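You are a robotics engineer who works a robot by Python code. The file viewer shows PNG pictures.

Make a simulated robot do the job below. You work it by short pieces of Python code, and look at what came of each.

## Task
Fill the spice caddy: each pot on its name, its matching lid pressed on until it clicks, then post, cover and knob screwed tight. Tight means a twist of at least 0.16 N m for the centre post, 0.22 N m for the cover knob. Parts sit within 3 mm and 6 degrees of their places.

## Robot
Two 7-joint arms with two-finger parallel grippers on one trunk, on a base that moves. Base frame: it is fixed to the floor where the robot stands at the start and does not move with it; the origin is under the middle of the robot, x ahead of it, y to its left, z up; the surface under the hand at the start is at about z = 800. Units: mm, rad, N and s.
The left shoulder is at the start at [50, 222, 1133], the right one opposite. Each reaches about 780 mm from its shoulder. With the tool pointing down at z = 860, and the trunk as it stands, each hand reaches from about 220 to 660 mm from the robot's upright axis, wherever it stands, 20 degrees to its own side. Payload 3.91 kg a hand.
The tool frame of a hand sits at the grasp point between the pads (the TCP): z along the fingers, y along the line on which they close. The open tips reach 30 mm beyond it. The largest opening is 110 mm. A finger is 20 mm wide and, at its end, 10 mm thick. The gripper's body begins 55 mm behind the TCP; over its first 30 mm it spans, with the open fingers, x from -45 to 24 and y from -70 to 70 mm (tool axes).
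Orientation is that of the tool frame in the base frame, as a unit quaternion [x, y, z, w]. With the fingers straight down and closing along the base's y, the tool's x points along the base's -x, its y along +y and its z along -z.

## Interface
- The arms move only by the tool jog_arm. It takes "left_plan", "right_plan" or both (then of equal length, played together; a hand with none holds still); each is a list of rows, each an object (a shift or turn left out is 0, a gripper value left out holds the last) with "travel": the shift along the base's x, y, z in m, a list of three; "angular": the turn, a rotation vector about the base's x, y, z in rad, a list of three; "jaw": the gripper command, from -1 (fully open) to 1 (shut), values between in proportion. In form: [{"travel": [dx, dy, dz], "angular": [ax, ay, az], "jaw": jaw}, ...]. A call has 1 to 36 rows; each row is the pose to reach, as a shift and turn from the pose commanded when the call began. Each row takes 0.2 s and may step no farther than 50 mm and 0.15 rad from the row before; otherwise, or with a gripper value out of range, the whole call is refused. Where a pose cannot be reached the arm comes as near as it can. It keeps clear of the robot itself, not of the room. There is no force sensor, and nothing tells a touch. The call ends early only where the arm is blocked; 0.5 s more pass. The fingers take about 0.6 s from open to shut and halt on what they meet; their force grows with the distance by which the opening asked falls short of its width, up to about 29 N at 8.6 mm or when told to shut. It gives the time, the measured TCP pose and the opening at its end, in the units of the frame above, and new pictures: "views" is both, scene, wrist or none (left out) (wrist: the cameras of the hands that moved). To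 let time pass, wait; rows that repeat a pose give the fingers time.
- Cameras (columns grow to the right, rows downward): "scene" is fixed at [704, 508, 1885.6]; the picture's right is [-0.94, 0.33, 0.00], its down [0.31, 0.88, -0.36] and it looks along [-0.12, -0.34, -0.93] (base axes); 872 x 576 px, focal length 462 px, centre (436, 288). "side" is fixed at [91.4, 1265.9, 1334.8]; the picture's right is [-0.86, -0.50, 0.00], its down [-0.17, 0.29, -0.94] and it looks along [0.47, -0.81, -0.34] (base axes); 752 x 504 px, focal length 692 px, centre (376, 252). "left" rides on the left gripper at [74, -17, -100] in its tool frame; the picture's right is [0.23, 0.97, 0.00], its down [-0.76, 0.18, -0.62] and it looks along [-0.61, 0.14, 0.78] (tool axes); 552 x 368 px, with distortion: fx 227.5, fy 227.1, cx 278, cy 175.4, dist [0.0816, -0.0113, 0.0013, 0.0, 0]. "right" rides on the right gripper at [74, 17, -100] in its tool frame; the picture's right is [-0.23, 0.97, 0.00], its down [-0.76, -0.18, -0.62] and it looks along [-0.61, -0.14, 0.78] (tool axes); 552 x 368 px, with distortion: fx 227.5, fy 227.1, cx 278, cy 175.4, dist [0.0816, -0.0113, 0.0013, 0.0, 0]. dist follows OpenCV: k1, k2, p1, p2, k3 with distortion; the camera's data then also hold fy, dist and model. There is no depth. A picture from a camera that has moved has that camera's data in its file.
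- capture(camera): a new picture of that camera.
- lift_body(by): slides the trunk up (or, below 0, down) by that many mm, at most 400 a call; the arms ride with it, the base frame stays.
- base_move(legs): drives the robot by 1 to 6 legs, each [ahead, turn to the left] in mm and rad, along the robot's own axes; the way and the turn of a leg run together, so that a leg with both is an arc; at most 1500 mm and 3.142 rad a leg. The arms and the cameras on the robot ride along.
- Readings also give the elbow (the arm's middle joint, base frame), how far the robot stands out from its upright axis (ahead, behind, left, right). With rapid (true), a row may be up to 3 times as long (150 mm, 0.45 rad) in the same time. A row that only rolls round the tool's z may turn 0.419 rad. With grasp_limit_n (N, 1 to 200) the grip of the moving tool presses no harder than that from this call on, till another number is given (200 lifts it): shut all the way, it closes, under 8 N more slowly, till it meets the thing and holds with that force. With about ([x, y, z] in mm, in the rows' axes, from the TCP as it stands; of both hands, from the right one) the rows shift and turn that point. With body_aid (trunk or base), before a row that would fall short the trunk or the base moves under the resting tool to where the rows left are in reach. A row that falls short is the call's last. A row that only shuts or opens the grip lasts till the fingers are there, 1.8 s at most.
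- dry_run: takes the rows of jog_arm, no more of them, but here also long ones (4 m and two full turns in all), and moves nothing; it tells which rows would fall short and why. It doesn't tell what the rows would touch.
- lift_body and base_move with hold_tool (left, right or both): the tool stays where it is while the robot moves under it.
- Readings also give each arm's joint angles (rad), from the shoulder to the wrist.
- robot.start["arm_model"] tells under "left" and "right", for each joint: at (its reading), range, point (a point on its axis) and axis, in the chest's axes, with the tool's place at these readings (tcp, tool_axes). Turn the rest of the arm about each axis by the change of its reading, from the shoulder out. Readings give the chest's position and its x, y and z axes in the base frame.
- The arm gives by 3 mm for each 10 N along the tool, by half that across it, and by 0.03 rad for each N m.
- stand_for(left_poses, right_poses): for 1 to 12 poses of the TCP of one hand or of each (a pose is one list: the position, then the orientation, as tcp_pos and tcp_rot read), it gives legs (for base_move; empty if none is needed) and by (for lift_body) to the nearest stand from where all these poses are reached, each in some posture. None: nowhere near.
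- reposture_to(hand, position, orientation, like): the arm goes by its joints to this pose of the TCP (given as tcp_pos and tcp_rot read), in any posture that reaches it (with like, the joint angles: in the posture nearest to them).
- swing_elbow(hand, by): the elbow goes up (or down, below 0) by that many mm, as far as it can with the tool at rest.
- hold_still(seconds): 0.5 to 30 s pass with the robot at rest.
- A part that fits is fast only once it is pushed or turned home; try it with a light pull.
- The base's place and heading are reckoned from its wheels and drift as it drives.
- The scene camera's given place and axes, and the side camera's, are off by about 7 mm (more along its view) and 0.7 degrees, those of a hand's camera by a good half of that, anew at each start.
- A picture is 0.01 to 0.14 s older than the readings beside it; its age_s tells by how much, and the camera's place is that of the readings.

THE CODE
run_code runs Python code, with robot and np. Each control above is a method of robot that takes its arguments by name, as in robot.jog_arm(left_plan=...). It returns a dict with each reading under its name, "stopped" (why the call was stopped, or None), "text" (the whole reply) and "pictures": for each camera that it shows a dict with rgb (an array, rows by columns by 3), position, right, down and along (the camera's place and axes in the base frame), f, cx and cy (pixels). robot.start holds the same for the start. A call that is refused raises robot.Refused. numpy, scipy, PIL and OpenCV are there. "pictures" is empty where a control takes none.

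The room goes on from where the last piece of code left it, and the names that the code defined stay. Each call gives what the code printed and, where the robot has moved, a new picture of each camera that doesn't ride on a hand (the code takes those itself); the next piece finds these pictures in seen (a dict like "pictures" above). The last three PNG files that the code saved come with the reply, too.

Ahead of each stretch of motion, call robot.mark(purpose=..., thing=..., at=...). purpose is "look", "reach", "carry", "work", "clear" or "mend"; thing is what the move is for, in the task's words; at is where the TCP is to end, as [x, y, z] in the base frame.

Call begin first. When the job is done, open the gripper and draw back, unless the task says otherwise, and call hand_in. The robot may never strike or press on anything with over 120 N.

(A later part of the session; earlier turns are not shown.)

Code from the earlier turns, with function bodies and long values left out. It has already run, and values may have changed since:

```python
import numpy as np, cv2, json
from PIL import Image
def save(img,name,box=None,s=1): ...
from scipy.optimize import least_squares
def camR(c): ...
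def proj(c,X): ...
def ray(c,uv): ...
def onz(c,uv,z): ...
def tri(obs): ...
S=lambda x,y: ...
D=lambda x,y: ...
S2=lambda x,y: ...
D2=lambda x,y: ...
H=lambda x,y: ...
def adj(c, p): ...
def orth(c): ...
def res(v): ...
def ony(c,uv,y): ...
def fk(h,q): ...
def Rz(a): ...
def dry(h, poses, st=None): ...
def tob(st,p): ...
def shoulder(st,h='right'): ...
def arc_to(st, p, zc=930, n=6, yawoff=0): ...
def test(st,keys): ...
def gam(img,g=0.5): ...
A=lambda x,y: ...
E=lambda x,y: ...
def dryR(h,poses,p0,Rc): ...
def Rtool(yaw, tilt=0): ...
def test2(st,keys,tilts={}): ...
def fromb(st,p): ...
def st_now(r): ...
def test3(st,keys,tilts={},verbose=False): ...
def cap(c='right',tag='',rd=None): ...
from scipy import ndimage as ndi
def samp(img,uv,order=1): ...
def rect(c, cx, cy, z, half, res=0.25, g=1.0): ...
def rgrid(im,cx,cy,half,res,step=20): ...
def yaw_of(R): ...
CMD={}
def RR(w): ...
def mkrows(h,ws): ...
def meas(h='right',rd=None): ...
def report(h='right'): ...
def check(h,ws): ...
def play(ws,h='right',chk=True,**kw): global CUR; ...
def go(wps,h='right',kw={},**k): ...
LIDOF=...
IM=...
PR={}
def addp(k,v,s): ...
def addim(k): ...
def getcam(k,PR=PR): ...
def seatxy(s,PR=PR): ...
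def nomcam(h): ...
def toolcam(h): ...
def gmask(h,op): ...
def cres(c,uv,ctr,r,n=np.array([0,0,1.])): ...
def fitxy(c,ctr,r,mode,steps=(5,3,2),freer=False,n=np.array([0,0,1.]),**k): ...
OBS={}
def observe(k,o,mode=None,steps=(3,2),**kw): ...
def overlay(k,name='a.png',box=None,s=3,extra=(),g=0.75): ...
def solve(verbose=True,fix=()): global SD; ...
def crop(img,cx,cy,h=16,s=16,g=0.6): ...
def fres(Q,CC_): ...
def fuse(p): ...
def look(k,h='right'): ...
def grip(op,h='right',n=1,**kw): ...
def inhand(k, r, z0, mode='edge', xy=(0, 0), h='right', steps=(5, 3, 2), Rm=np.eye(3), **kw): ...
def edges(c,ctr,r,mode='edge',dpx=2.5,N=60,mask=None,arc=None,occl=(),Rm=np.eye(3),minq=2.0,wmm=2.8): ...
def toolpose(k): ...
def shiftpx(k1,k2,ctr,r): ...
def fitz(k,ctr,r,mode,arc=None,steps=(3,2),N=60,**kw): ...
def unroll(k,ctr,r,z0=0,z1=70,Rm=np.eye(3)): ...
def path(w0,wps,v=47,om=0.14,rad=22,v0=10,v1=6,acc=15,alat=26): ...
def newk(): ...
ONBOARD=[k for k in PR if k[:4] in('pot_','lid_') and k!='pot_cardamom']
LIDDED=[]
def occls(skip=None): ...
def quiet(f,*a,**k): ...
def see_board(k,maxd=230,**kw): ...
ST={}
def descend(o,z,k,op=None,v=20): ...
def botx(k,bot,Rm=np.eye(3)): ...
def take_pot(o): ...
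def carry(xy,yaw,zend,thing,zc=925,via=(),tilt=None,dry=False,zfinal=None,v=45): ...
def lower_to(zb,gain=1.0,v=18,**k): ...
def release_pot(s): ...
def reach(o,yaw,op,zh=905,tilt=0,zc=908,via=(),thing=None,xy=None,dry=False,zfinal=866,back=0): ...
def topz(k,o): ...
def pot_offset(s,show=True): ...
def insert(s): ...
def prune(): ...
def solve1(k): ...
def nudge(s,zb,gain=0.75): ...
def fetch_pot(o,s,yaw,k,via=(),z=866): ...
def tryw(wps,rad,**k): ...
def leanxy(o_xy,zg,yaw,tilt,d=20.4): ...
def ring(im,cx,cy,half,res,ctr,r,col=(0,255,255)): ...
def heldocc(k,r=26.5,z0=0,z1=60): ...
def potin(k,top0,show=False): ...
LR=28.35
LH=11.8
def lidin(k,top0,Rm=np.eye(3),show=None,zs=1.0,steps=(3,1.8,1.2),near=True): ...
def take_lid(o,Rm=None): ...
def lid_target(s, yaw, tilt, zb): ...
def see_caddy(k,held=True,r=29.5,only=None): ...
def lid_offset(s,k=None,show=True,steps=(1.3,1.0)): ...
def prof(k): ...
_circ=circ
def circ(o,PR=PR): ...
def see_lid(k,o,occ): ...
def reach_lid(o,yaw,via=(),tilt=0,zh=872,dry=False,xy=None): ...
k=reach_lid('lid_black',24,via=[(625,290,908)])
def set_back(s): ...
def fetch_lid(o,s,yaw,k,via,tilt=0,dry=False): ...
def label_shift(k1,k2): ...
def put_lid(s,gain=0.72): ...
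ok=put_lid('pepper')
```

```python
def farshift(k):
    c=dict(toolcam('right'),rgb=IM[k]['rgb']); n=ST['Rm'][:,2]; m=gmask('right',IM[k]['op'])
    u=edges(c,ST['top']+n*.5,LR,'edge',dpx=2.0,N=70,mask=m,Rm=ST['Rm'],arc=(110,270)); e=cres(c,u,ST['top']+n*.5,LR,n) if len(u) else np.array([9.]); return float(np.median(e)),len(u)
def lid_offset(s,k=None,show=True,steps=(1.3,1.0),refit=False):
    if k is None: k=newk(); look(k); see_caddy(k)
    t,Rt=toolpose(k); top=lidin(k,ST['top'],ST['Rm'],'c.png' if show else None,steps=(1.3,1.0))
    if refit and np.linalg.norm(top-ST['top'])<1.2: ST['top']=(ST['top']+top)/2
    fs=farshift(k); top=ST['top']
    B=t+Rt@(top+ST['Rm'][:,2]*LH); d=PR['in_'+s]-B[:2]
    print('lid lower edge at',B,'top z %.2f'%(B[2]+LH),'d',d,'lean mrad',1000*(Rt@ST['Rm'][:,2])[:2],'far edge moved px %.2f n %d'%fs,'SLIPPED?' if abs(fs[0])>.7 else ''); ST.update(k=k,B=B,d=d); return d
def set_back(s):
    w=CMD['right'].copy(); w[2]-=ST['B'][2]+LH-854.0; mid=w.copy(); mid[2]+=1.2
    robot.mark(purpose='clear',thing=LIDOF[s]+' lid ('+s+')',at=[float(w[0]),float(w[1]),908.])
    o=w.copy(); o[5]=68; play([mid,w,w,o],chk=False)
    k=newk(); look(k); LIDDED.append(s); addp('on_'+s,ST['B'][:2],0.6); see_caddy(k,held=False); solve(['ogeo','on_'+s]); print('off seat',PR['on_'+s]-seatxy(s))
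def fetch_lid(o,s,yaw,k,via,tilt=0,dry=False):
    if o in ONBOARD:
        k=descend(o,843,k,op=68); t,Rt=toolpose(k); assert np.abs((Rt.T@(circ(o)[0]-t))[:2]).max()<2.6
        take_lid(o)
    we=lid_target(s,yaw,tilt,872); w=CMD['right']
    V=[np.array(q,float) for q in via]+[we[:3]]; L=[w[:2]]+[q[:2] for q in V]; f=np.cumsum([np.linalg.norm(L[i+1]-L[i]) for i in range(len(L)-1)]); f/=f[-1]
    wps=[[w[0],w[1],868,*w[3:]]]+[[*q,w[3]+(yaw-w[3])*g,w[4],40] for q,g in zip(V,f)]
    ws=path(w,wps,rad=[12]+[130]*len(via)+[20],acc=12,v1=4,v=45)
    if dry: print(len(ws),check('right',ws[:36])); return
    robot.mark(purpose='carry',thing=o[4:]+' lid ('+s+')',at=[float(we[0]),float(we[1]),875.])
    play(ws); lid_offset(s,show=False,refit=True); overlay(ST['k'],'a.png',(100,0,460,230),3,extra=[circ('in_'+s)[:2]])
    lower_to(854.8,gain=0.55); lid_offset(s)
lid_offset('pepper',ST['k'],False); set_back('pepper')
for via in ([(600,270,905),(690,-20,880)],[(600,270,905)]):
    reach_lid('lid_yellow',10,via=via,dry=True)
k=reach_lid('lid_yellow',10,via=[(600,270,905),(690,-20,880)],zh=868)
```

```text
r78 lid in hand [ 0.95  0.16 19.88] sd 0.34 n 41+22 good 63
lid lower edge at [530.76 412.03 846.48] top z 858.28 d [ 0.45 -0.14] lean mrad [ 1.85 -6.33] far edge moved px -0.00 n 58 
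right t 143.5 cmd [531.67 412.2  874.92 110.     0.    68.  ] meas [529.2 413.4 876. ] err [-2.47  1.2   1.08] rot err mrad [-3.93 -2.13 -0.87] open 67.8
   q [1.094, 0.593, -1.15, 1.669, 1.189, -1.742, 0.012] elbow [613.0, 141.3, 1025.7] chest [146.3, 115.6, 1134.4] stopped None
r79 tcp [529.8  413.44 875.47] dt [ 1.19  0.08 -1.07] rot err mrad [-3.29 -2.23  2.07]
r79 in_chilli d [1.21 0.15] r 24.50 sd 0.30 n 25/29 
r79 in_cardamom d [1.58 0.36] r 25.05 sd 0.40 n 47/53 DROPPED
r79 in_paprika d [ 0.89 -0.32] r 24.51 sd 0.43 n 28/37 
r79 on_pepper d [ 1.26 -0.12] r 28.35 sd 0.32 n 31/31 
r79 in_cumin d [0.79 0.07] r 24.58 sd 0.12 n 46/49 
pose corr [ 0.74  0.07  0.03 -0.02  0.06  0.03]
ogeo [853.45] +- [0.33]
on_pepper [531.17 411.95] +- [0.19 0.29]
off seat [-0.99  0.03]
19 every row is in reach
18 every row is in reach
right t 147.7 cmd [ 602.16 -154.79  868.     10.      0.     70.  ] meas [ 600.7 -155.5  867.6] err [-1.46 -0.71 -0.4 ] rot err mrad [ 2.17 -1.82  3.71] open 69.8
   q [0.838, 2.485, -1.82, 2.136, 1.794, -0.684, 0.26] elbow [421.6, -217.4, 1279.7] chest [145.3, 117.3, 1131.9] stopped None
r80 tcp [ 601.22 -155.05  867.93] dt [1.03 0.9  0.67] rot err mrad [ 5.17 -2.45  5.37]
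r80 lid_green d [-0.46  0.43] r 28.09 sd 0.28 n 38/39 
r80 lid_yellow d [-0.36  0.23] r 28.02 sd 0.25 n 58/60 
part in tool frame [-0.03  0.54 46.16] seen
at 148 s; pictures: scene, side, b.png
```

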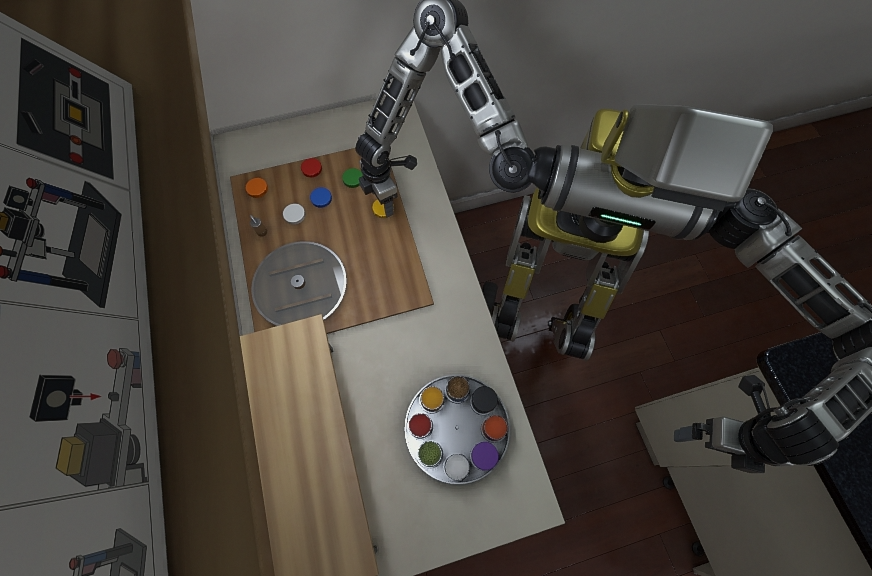

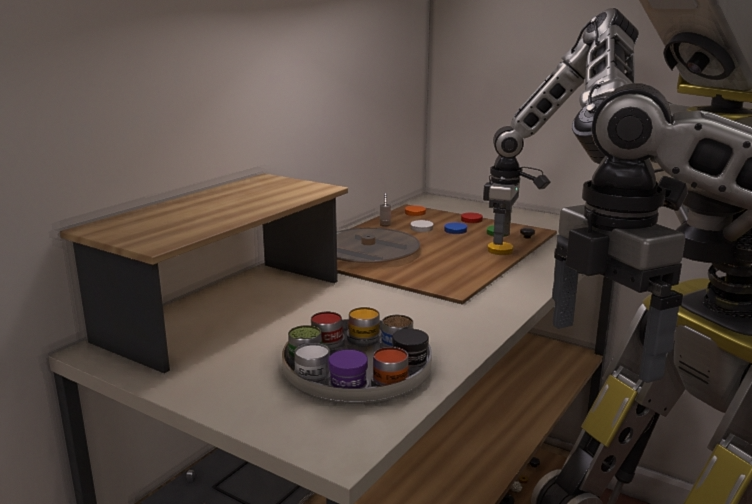

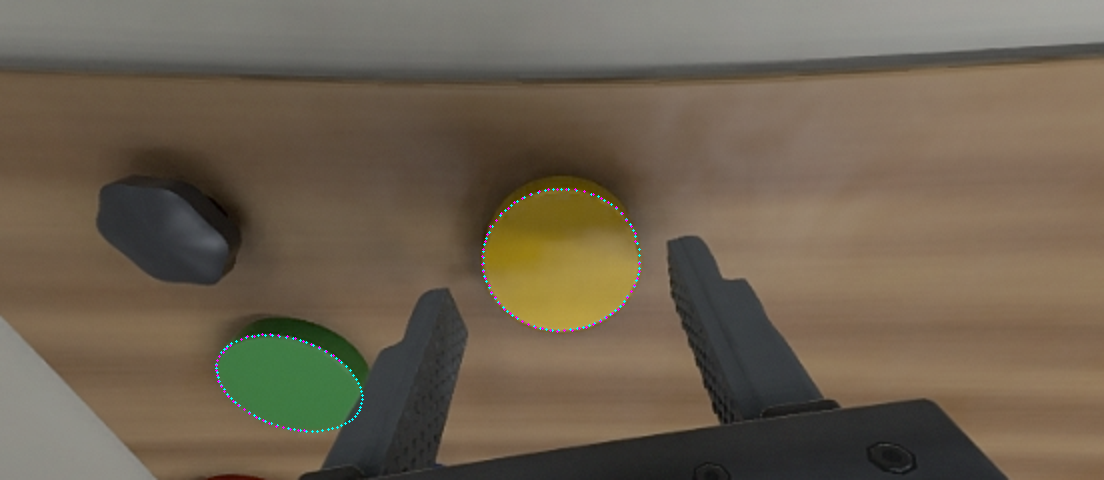

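```python
def pot2(k,s,show=False):
    c=getcam(k); ctr=circ('in_'+s)[0].copy(); r=PR['pgeo'][1]; az=np.degrees(np.arctan2(*(c['position'][:2]-ctr[:2])[::-1])); m=gmask('right',IM[k]['op'])
    t=IM[k]['tcp']; occ=occls('in_'+s)+([(t,30,t[2]-36,t[2]-18)] if IM[k]['op']<62 else [])
    for d in(2,1.3):
        uv=np.vstack([edges(c,ctr,r,'edge',dpx=d,N=30,mask=m,arc=(az-60,az+60),occl=occ),edges(c,ctr,r,'bright',dpx=d,N=45,mask=m,arc=(az+80,az+280),occl=occ)])
        if len(uv)<25: return None
        q=least_squares(lambda v:cres(c,uv,np.r_[v,ctr[2]],r),ctr[:2],loss='cauchy',f_scale=.4); ctr[:2]=q.x
    e=q.fun; return ctr[:2]-seatxy(s),round(float(np.median(abs(e))),2),len(uv),uv
ks=['r%d'%i for i in(54,58,59,60,61,65,66,69,70,74,75,78,79)]
for s in('turmeric','salt','cardamom'):
    print(s,'now',PR['in_'+s]-seatxy(s))
    for kk in ks:
        if s=='turmeric' and int(kk[1:])<61: continue
        f=pot2(kk,s)
        if f: print('  ',kk,f[:3])
def rv(kk,s):
    x,y=seatxy(s); return ring(rect(getcam(kk),x,y,PR['igeo'][0],30,.12,.7),x,y,30,.12,PR['in_'+s],PR['pgeo'][1])
save(np.vstack([np.hstack([rv('r61','turmeric'),rv('r65','turmeric'),rv('r74','turmeric')]),np.hstack([rv('r54','salt'),rv('r58','salt'),rv('r75','salt')])]),'a.png')
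```

```text
turmeric now [-0.81  0.67]
   r61 (array([-0.79, -0.04]), 0.22, 69)
   r65 (array([-0.47,  0.39]), 0.26, 64)
   r66 (array([-0.25,  0.45]), 0.21, 75)
   r69 (array([-0.51,  0.44]), 0.26, 72)
   r70 (array([-0.49,  0.64]), 0.28, 67)
   r74 (array([-0.7 ,  0.14]), 0.3, 52)
   r75 (array([-1.19,  0.17]), 0.35, 47)
   r78 (array([-1.05,  0.26]), 0.28, 43)
   r79 (array([-1.  ,  0.18]), 0.26, 39)
salt now [ 0.06 -0.18]
   r54 (array([-0.4 ,  0.09]), 0.12, 58)
   r58 (array([-0.07, -0.33]), 0.13, 69)
   r59 (array([0.97, 0.04]), 0.15, 65)
   r60 (array([ 0.07, -0.12]), 0.11, 60)
   r61 (array([ 0.19, -0.25]), 0.11, 62)
   r65 (array([0.03, 0.55]), 0.29, 38)
   r66 (array([-0.98,  0.79]), 0.21, 32)
   r69 (array([-0.06,  0.29]), 0.47, 40)
   r70 (array([-0.04, -0.29]), 0.14, 34)
   r74 (array([0.09, 0.06]), 0.11, 43)
   r75 (array([ 0.58, -0.35]), 0.14, 35)
   r78 (array([1.16, 0.46]), 0.11, 31)
   r79 (array([0.97, 0.35]), 0.27, 25)
cardamom now [ 0.45 -0.85]
   r54 (array([-0.18, -1.41]), 0.23, 26)
   r58 (array([ 0.45, -0.6 ]), 0.1, 33)
   r59 (array([ 0.22, -0.56]), 0.05, 34)
   r74 (array([ 0.43, -0.18]), 0.22, 61)
   r75 (array([ 0.62, -0.49]), 0.23, 61)
   r78 (array([1.11, 0.07]), 0.18, 63)
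   r79 (array([ 0.98, -0.37]), 0.15, 62)
at 148 s; pictures: a.png
```

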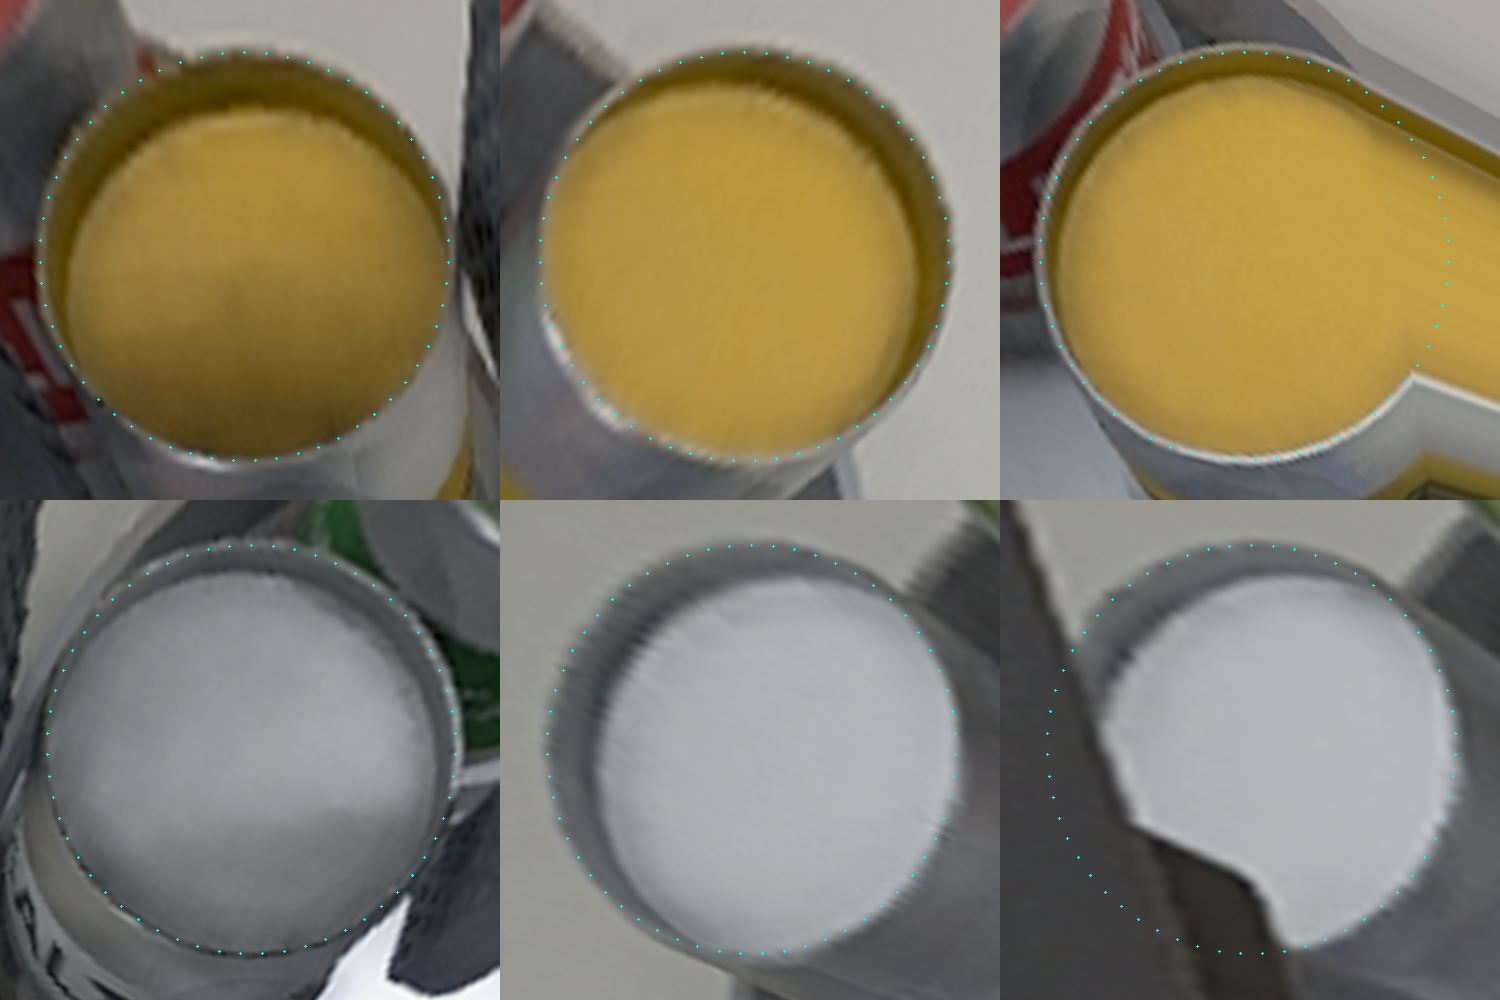

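```python
for kk in list(OBS):
    if kk[1] in('in_turmeric','in_salt'): OBS.pop(kk)
addp('in_turmeric',seatxy('turmeric')+[-.75,.3],.2); addp('in_salt',seatxy('salt')+[-.1,0],.2)
k=descend('lid_yellow',843,k,op=68); t,Rt=toolpose(k); assert np.abs((Rt.T@(circ('lid_yellow')[0]-t))[:2]).max()<2.6
take_lid('lid_yellow')
for via in ([(690,-30,875),(660,230,905)],[(650,230,905)]): fetch_lid('lid_yellow','turmeric',24,k,via,dry=True)
```

```text
right t 148.6 cmd [ 601.98 -154.22  843.     10.      0.     68.  ] meas [ 601.2 -154.8  842.8] err [-0.78 -0.58 -0.2 ] rot err mrad [ 2.17 -1.82  3.71] open 67.9
   q [0.841, 2.407, -1.888, 2.108, 1.73, -0.609, 0.319] elbow [442.6, -219.7, 1265.3] chest [145.2, 117.2, 1131.9] stopped None
r81 tcp [ 601.23 -154.4   843.05] dt [0.06 0.8  0.49] rot err mrad [ 3.74 -2.73  4.59]
r81 lid_green d [-0.04 -0.38] r 28.45 sd 0.16 n 38/41 DROPPED
r81 lid_yellow d [-0.23  0.59] r 28.24 sd 0.27 n 55/60 
part in tool frame [ 0.21  0.44 20.58]
right t 149.2 cmd [ 601.98 -154.22  843.     10.      0.     40.  ] meas [ 601.2 -154.9  842.8] err [-0.78 -0.68 -0.2 ] rot err mrad [ 2.17 -1.82  3.71] open 55.4
   q [0.84, 2.409, -1.888, 2.108, 1.73, -0.609, 0.318] elbow [442.6, -219.7, 1265.3] chest [145.2, 117.2, 1131.9] stopped None
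r82 tcp [ 601.22 -154.51  843.04] dt [0.05 0.77 0.49] rot err mrad [ 3.57 -2.66  4.43]
r82 lid_green d [-0.1  -0.36] r 28.31 sd 0.20 n 44/49 
pose corr [0.14 0.25 0.52 0.01 0.02 0.  ]
expected [ 0.28 -0.12 20.86]
r82 lid in hand [-0.13  0.21 20.32] sd 0.14 n 42+39 good 81
17 every row is in reach
17 every row is in reach
at 149 s; pictures: scene, side, b.png
```

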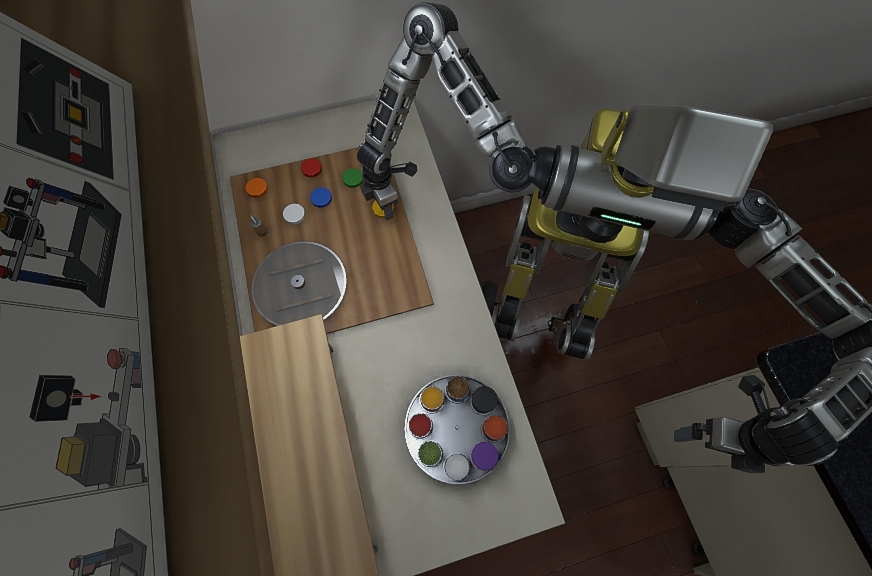

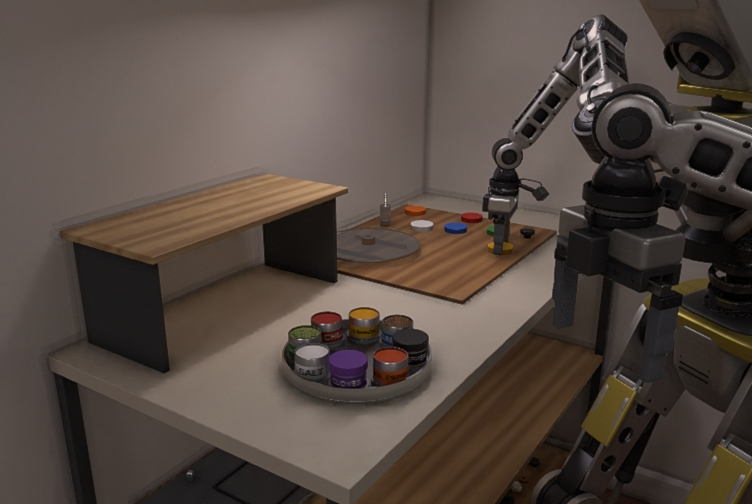

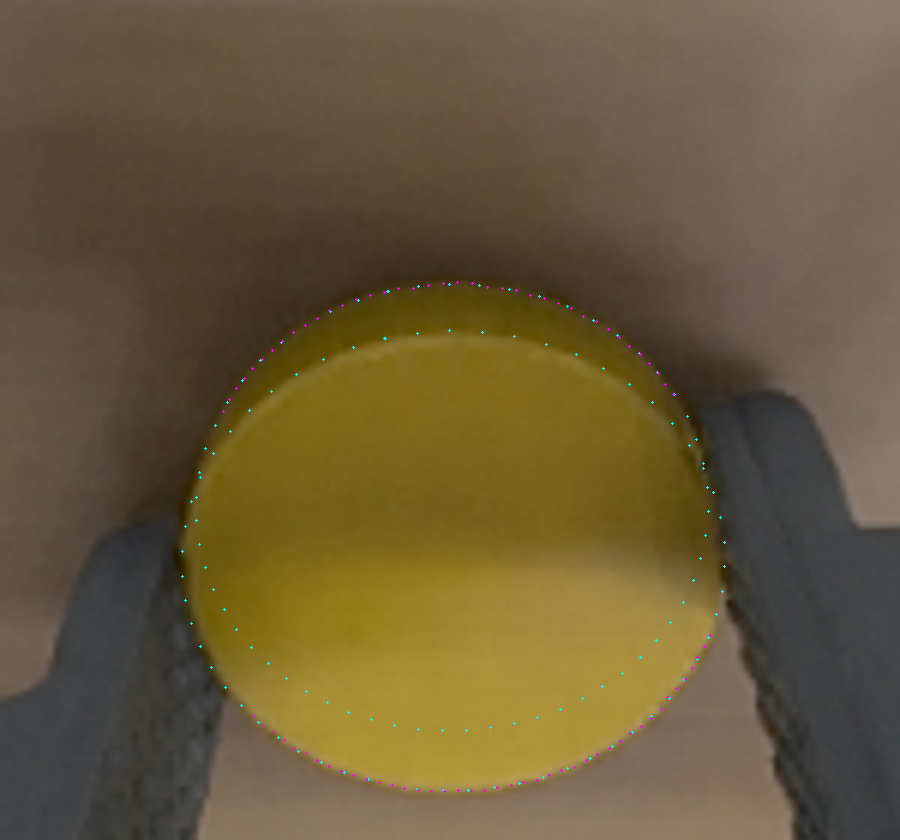

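```python
_check=check
def check_branch(ws):
    a=np.array(ws[-1]); ex=[a.copy(),a.copy()]; ex[0][:3]=[(a[0]+637)/2,(a[1]+523)/2,905]; ex[1][:3]=[637,523,905]; ex[0][4]=ex[1][4]=0
    return _check('right',list(ws[:34])+ex)
def fetch_lid(o,s,yaw,k,via,tilt=0,dry=False):
    if o in ONBOARD:
        k=descend(o,843,k,op=68); t,Rt=toolpose(k); assert np.abs((Rt.T@(circ(o)[0]-t))[:2]).max()<2.6
        take_lid(o)
    we=lid_target(s,yaw,tilt,872); w=CMD['right']
    V=[np.array(q,float) for q in via]+[we[:3]]; L=[w[:2]]+[q[:2] for q in V]; f=np.cumsum([np.linalg.norm(L[i+1]-L[i]) for i in range(len(L)-1)]); f/=f[-1]
    wps=[[w[0],w[1],868,*w[3:]]]+[[*q,w[3]+(yaw-w[3])*g,w[4],40] for q,g in zip(V,f)]
    ws=path(w,wps,rad=[12]+[130]*len(via)+[20],acc=12,v1=4,v=45); tx=check_branch(ws)
    if dry or tx!='every row is in reach': print(len(ws),tx); return False
    robot.mark(purpose='carry',thing=o[4:]+' lid ('+s+')',at=[float(we[0]),float(we[1]),875.])
    play(ws); lid_offset(s,show=False,refit=True); overlay(ST['k'],'a.png',(100,0,460,230),3,extra=[circ('in_'+s)[:2]])
    lower_to(854.8,gain=0.55); lid_offset(s); return True
fetch_lid('lid_yellow','turmeric',24,k,[(690,0,872),(660,240,905)])
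```

```text
right t 153.0 cmd [641. 369. 904.  24.   0.  40.] meas [638.6 370.5 905.2] err [-2.4  1.5  1.2] rot err mrad [-3.08 -4.74  0.23] open 55.4
   q [1.079, 0.787, -0.974, 1.581, 1.22, -1.798, 1.204] elbow [634.3, 83.8, 1036.4] chest [145.1, 117.3, 1132.1] stopped None
r83 tcp [639.17 370.29 904.78] dt [ 1.14 -0.43 -0.83] rot err mrad [-3.79 -5.66  3.32]
r83 in_chilli d [0.73 0.49] r 24.51 sd 0.24 n 20/20 
r83 in_cardamom d [-0.97  0.79] r 24.50 sd 0.26 n 16/18 
r83 in_cumin d [0.5  0.59] r 24.53 sd 0.23 n 32/37 
pose corr [-0.45 -0.41  0.12  0.01 -0.04  0.06]
r83 lid in hand [-0.02  0.21 20.3 ] sd 0.19 n 41+36 good 77
lid lower edge at [639.15 369.76 872.31] top z 884.11 d [1.87 0.6 ] lean mrad [ 3.9  -8.12] far edge moved px -0.00 n 58 
right t 153.7 cmd [642.03 369.33 886.49  24.     0.    40.  ] meas [642.3 370.3 886.6] err [0.27 0.97 0.11] rot err mrad [-3.08 -4.74  0.23] open 55.4
   q [1.049, 0.785, -0.984, 1.562, 1.197, -1.758, 1.189] elbow [636.5, 87.8, 1028.7] chest [145.2, 117.2, 1132.1] stopped None
r84 tcp [641.85 370.62 886.22] dt [-0.9   0.64 -0.76] rot err mrad [-2.64 -6.44  4.01]
r84 in_chilli d [ 0.94 -0.17] r 24.52 sd 0.31 n 14/18 DROPPED
r84 in_cumin d [ 1.07 -0.06] r 24.52 sd 0.32 n 31/34 
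pose corr [ 0.25 -0.83 -0.34  0.02  0.01  0.  ]
r84 lid in hand [-0.03  0.17 20.34] sd 0.29 n 41+34 good 75
lid lower edge at [641.08 370.79 853.82] top z 865.62 d [-0.06 -0.42] lean mrad [ 4.5  -7.02] far edge moved px -0.20 n 58
at 154 s; pictures: scene, side, a.png, c.png
```

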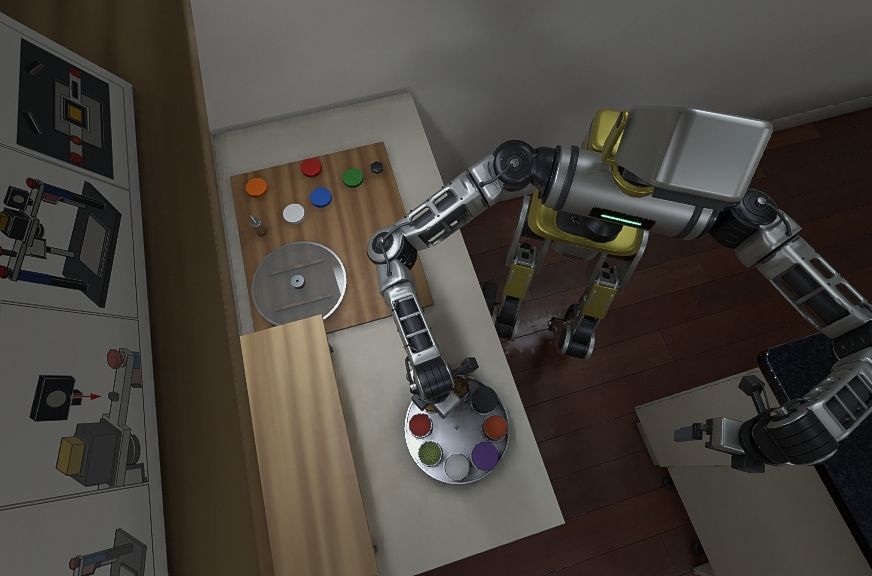

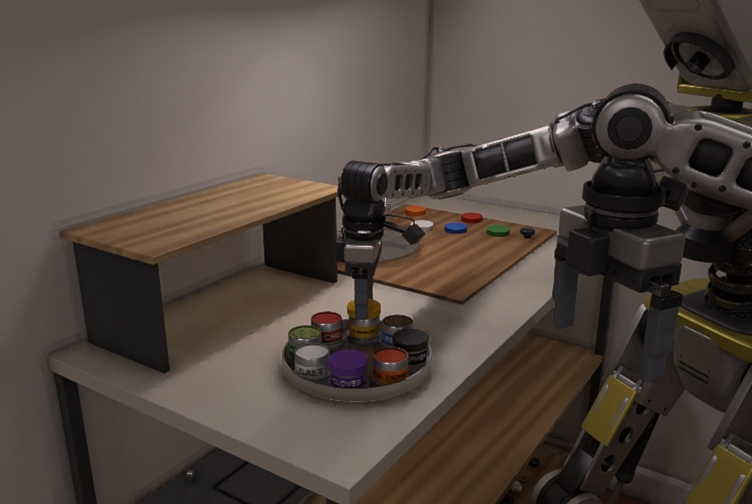

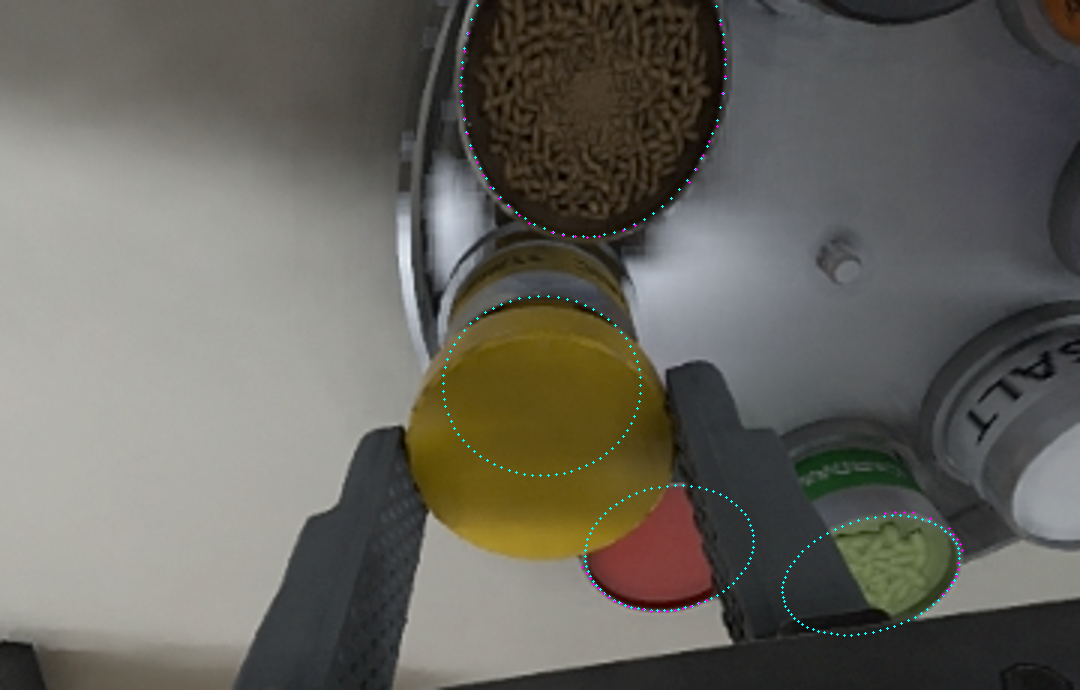

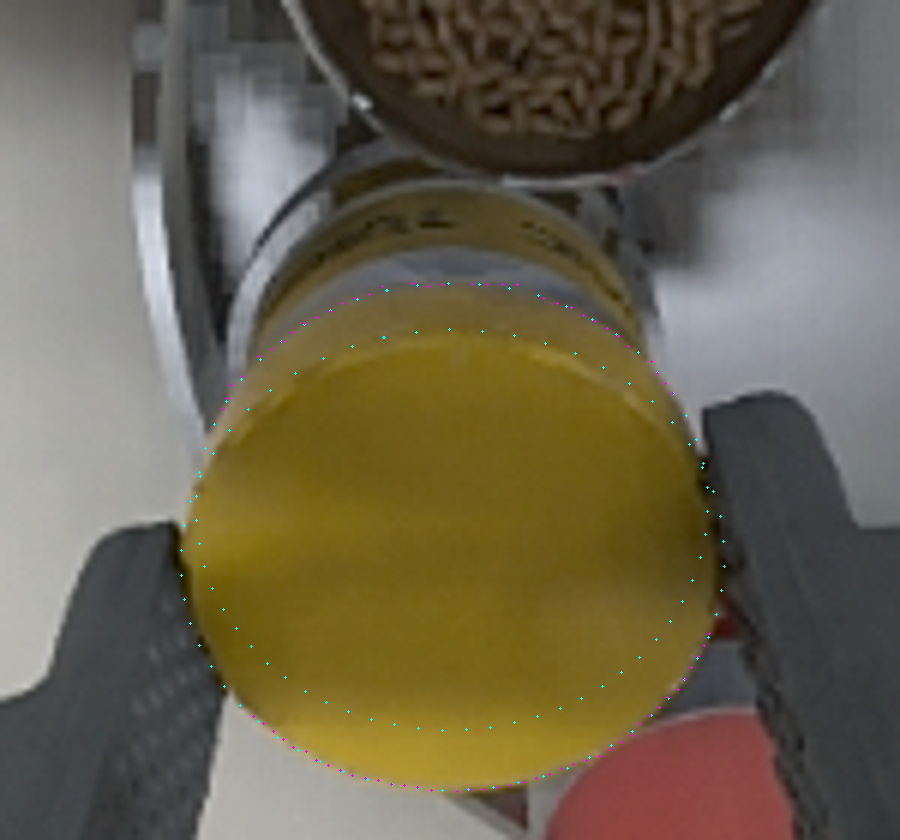

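```python
ok=put_lid('turmeric'); print(ok)
```

```text
right t 154.6 cmd [641.99 369.03 873.87  24.     0.    40.  ] meas [641.6 370.  876. ] err [-0.39  0.97  2.13] rot err mrad [-3.08 -4.74  0.23] open 55.4
   q [1.028, 0.784, -0.99, 1.557, 1.183, -1.733, 1.183] elbow [630.2, 84.8, 1027.9] chest [145.1, 117.2, 1132.1] stopped None
r85 tcp [641.11 370.44 875.68] dt [-0.99  0.88 -0.63] rot err mrad [-3.03 -5.48  3.69]
r85 in_chilli d [0.56 0.29] r 24.52 sd 0.30 n 13/19 DROPPED
r85 in_cumin d [ 0.05 -0.11] r 25.10 sd 0.33 n 33/38 DROPPED
pose corr [0. 0. 0. 0. 0. 0.]
r85 lid in hand [-0.07  0.23 20.36] sd 0.24 n 42+28 good 70
lid lower edge at [641.25 370.51 843.57] top z 855.37 d [-0.22 -0.14] lean mrad [ 3.93 -7.43] far edge moved px -0.00 n 58 
right t 155.5 cmd [641.99 369.03 865.87  24.     0.    40.  ] meas [641.8 369.7 873.5] err [-0.19  0.67  7.63] rot err mrad [ 3.2  -5.45  0.23] open 55.4
   q [1.023, 0.784, -0.988, 1.553, 1.18, -1.726, 1.18] elbow [631.1, 84.2, 1026.0] chest [144.2, 115.7, 1132.7] stopped None
r86 tcp [641.49 369.74 873.74] dt [-0.62  0.08  0.48] rot err mrad [ 3.48 -5.69  0.39]
r86 in_chilli d [-1.08 -0.62] r 24.52 sd 0.48 n 17/19 DROPPED
r86 in_cumin d [ 0.34 -0.69] r 25.02 sd 0.34 n 33/38 DROPPED
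pose corr [0. 0. 0. 0. 0. 0.]
r86 lid in hand [-0.06  0.2  20.4 ] sd 0.28 n 42+27 good 69
lid lower edge at [641.64 370.02 841.63] top z 853.43 d [-0.61  0.34] lean mrad [ 4.12 -0.92] far edge moved px -0.20 n 58 
right t 156.5 cmd [641.99 369.03 879.47  24.     0.    40.  ] meas [642.3 369.5 879.2] err [ 0.31  0.47 -0.27] rot err mrad [-3.5  -2.79  0.23] open 55.4
   q [1.031, 0.784, -0.984, 1.559, 1.187, -1.742, 1.183] elbow [633.1, 84.9, 1031.5] chest [145.4, 117.3, 1133.2] stopped None
r87 tcp [641.45 369.84 878.94] dt [-1.71  0.67 -0.52] rot err mrad [-1.59 -4.    1.73]
r87 in_chilli d [ 0.34 -0.77] r 24.52 sd 0.46 n 15/21 DROPPED
r87 in_cumin d [ 0.43 -0.2 ] r 24.85 sd 0.27 n 30/34 
pose corr [ 0.21 -0.79  0.23  0.01  0.    0.  ]
r87 lid in hand [-0.    0.26 20.38] sd 0.26 n 42+29 good 71
lid lower edge at [641.01 370.08 846.14] top z 857.94 d [0.02 0.29] lean mrad [ 2.2  -5.99] far edge moved px -0.20 n 58 
lid rose 4.5 mm; label shift in the hand view (corr, dx, dy px) [ 0.93  0.   -0.1 ]
True
at 157 s; pictures: scene, side, c.png, a.png
```

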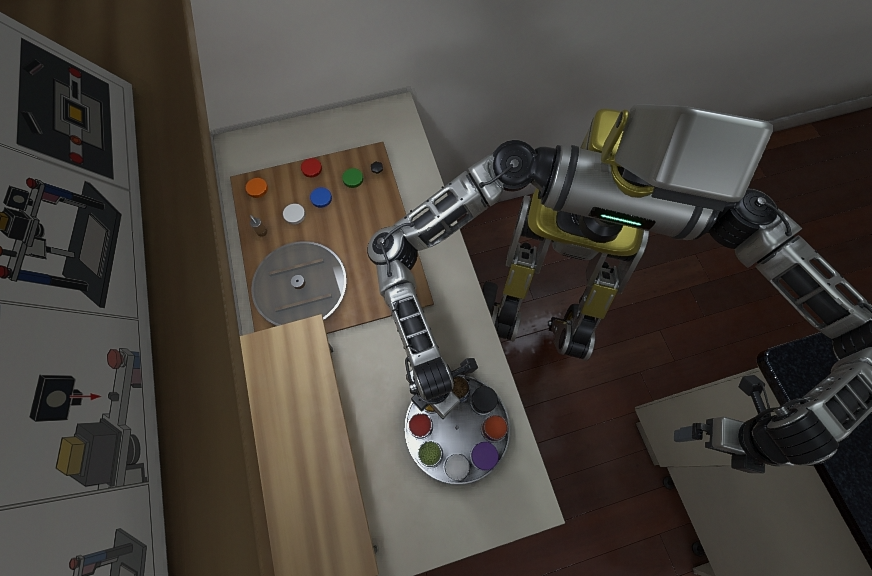

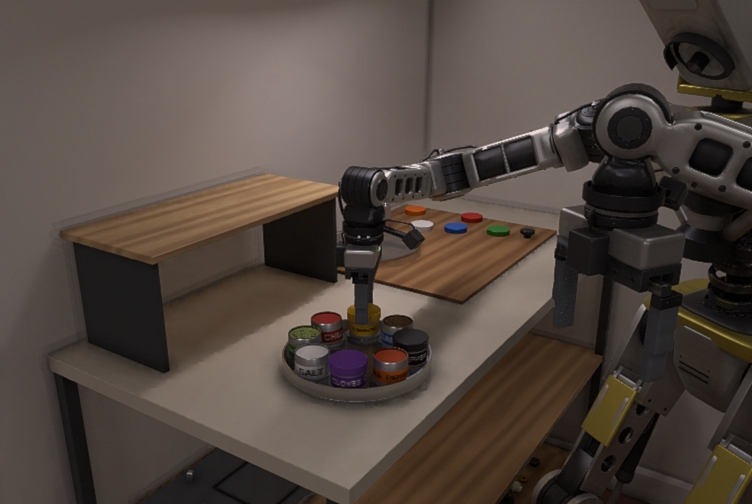

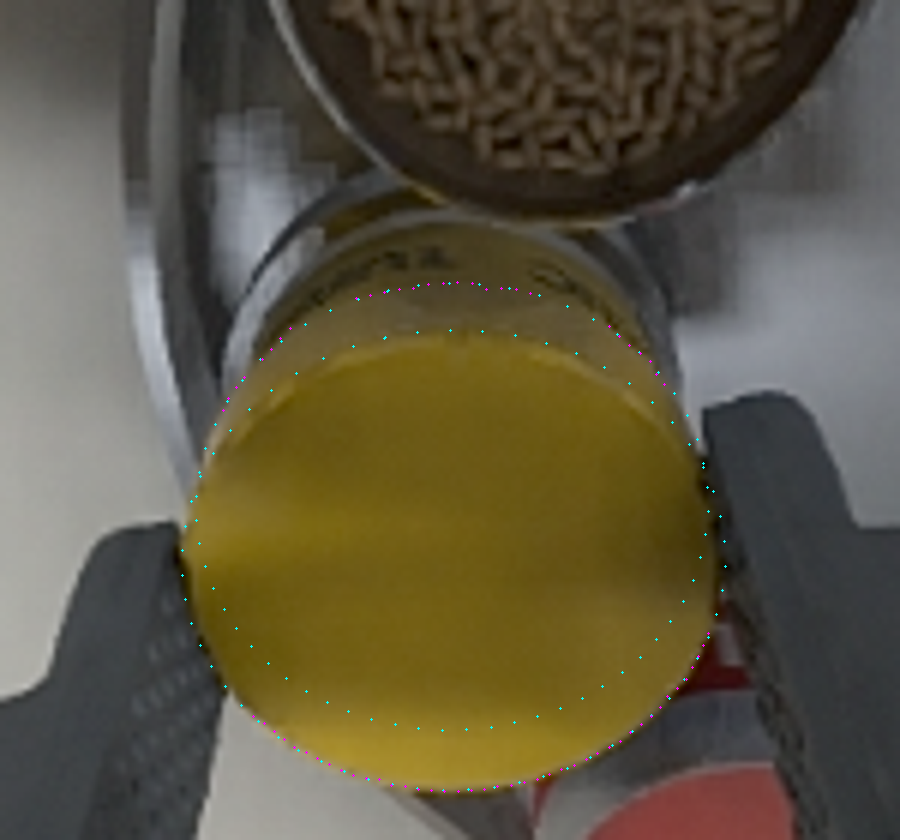

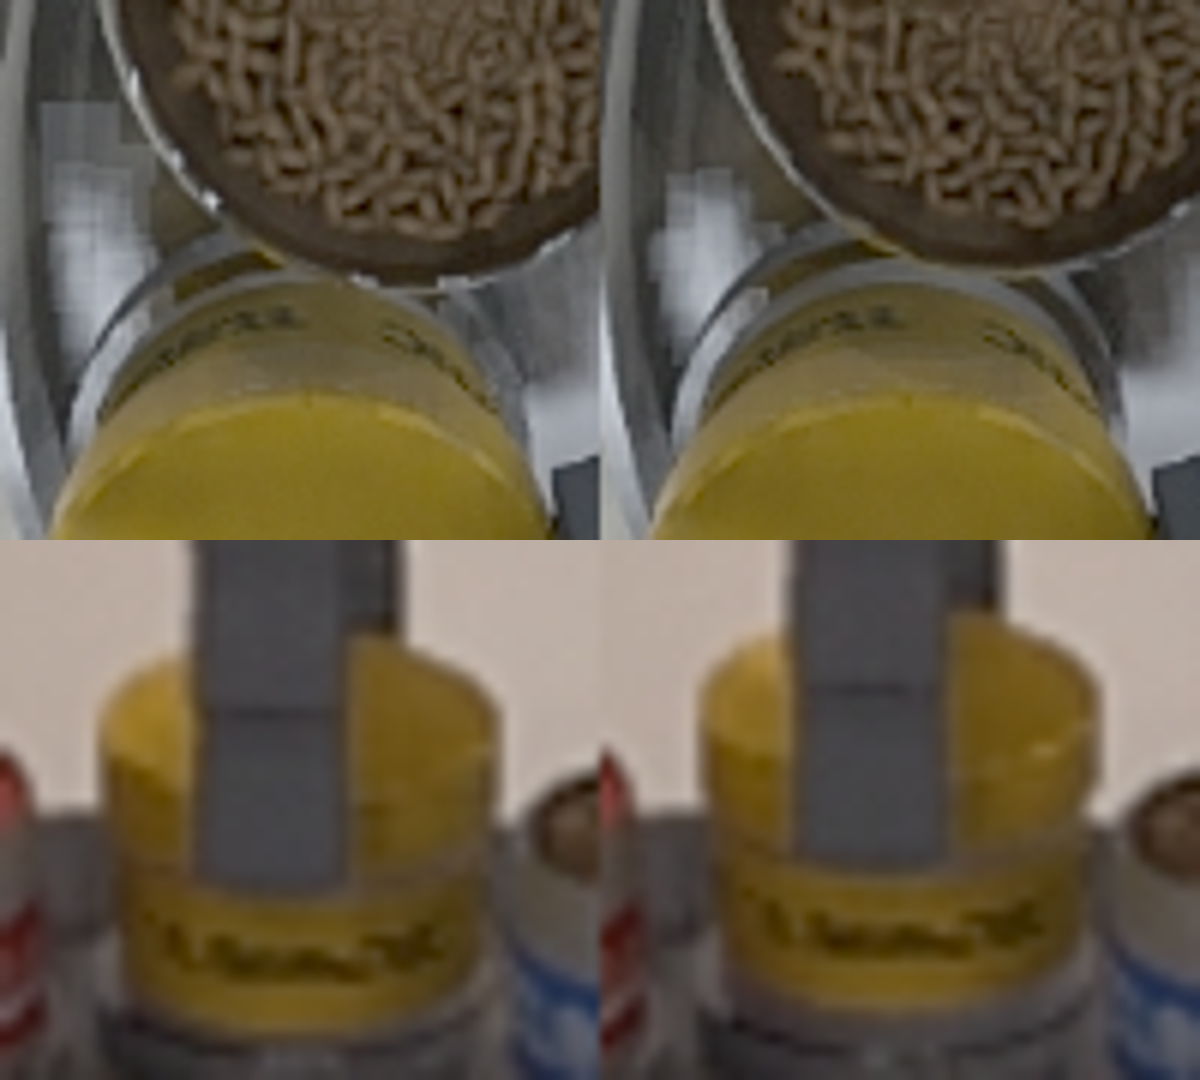

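```python
set_back('turmeric')
print({k:PR[k] for k in PR if k.startswith('lid_')}, ONBOARD)
ws=reach_lid('lid_blue',-30,via=[(660,260,905),(730,-60,885)],zh=870,dry=True)
```

```text
right t 157.6 cmd [641.99 369.03 875.53  24.     0.    68.  ] meas [641.  368.8 875.7] err [-0.99 -0.23  0.17] rot err mrad [1.12 4.33 0.23] open 67.5
   q [1.023, 0.787, -0.981, 1.555, 1.19, -1.733, 1.178] elbow [632.3, 81.1, 1025.1] chest [145.4, 117.2, 1133.3] stopped None
r88 tcp [641.04 369.25 876.24] dt [0.09 0.9  1.09] rot err mrad [-0.25  2.81  2.99]
r88 on_turmeric d [ 0.76 -0.65] r 28.36 sd 0.24 n 40/40 
r88 in_chilli d [0.46 0.09] r 24.51 sd 0.13 n 18/22 
r88 in_cumin d [-0.1  -0.32] r 24.90 sd 0.30 n 29/37 
pose corr [ 0.29 -0.44  0.62 -0.    0.01  0.  ]
ogeo [853.51] +- [0.33]
on_turmeric [641.2  369.47] +- [0.29 0.17]
off seat [-0.6 -0.6]
{'lid_red': array([ 754.5 , -341.77]), 'lid_green': array([ 653.34, -272.25]), 'lid_yellow': array([ 601.51, -154.47]), 'lid_black': array([690.45, -18.73]), 'lid_purple': array([688.31,  85.52]), 'lid_blue': array([ 751.54, -239.12]), 'lid_white': array([ 831.81, -212.3 ]), 'lid_orange': array([ 910.03, -325.18])} ['lid_red', 'lid_green', 'lid_blue', 'lid_white', 'lid_orange']
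19 every row is in reach
at 158 s; pictures: scene, side
```

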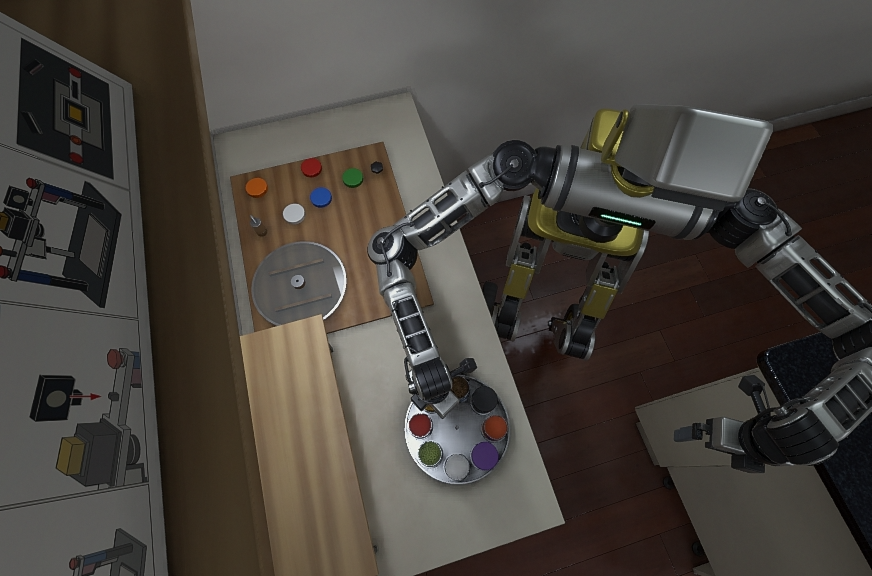

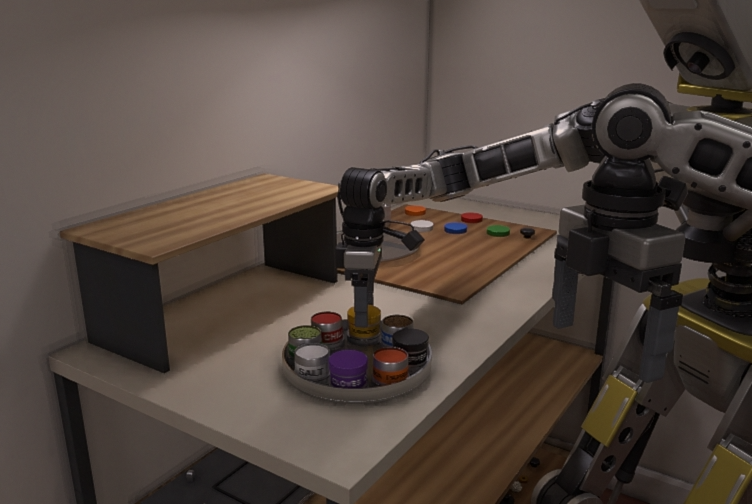

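```python
k=reach_lid('lid_blue',-27,via=[(660,260,905),(720,-60,885)],zh=870)
```

```text
right t 161.8 cmd [ 752.04 -239.42  870.    -27.      0.     70.  ] meas [ 752.  -237.9  870.6] err [-0.04  1.52  0.6 ] rot err mrad [-4.35 -1.01  1.16] open 69.7
   q [0.934, 2.128, -1.78, 1.335, 2.161, -0.963, 0.424] elbow [508.8, -212.7, 1216.0] chest [143.6, 116.4, 1135.1] stopped None
r89 tcp [ 751.72 -238.33  870.24] dt [-0.55 -0.86 -0.72] rot err mrad [-2.27 -1.16  1.7 ]
r89 lid_red d [-1.22 -0.55] r 27.94 sd 0.31 n 12/12 DROPPED
r89 lid_green d [0.58 0.13] r 28.12 sd 0.20 n 40/42 
r89 lid_blue d [0.19 0.15] r 28.02 sd 0.21 n 58/60 
r89 lid_white d [-0.42  0.16] r 27.94 sd 0.13 n 18/18 DROPPED
part in tool frame [-0.33 -0.41 48.33] seen
at 162 s; pictures: scene, side, b.png
```

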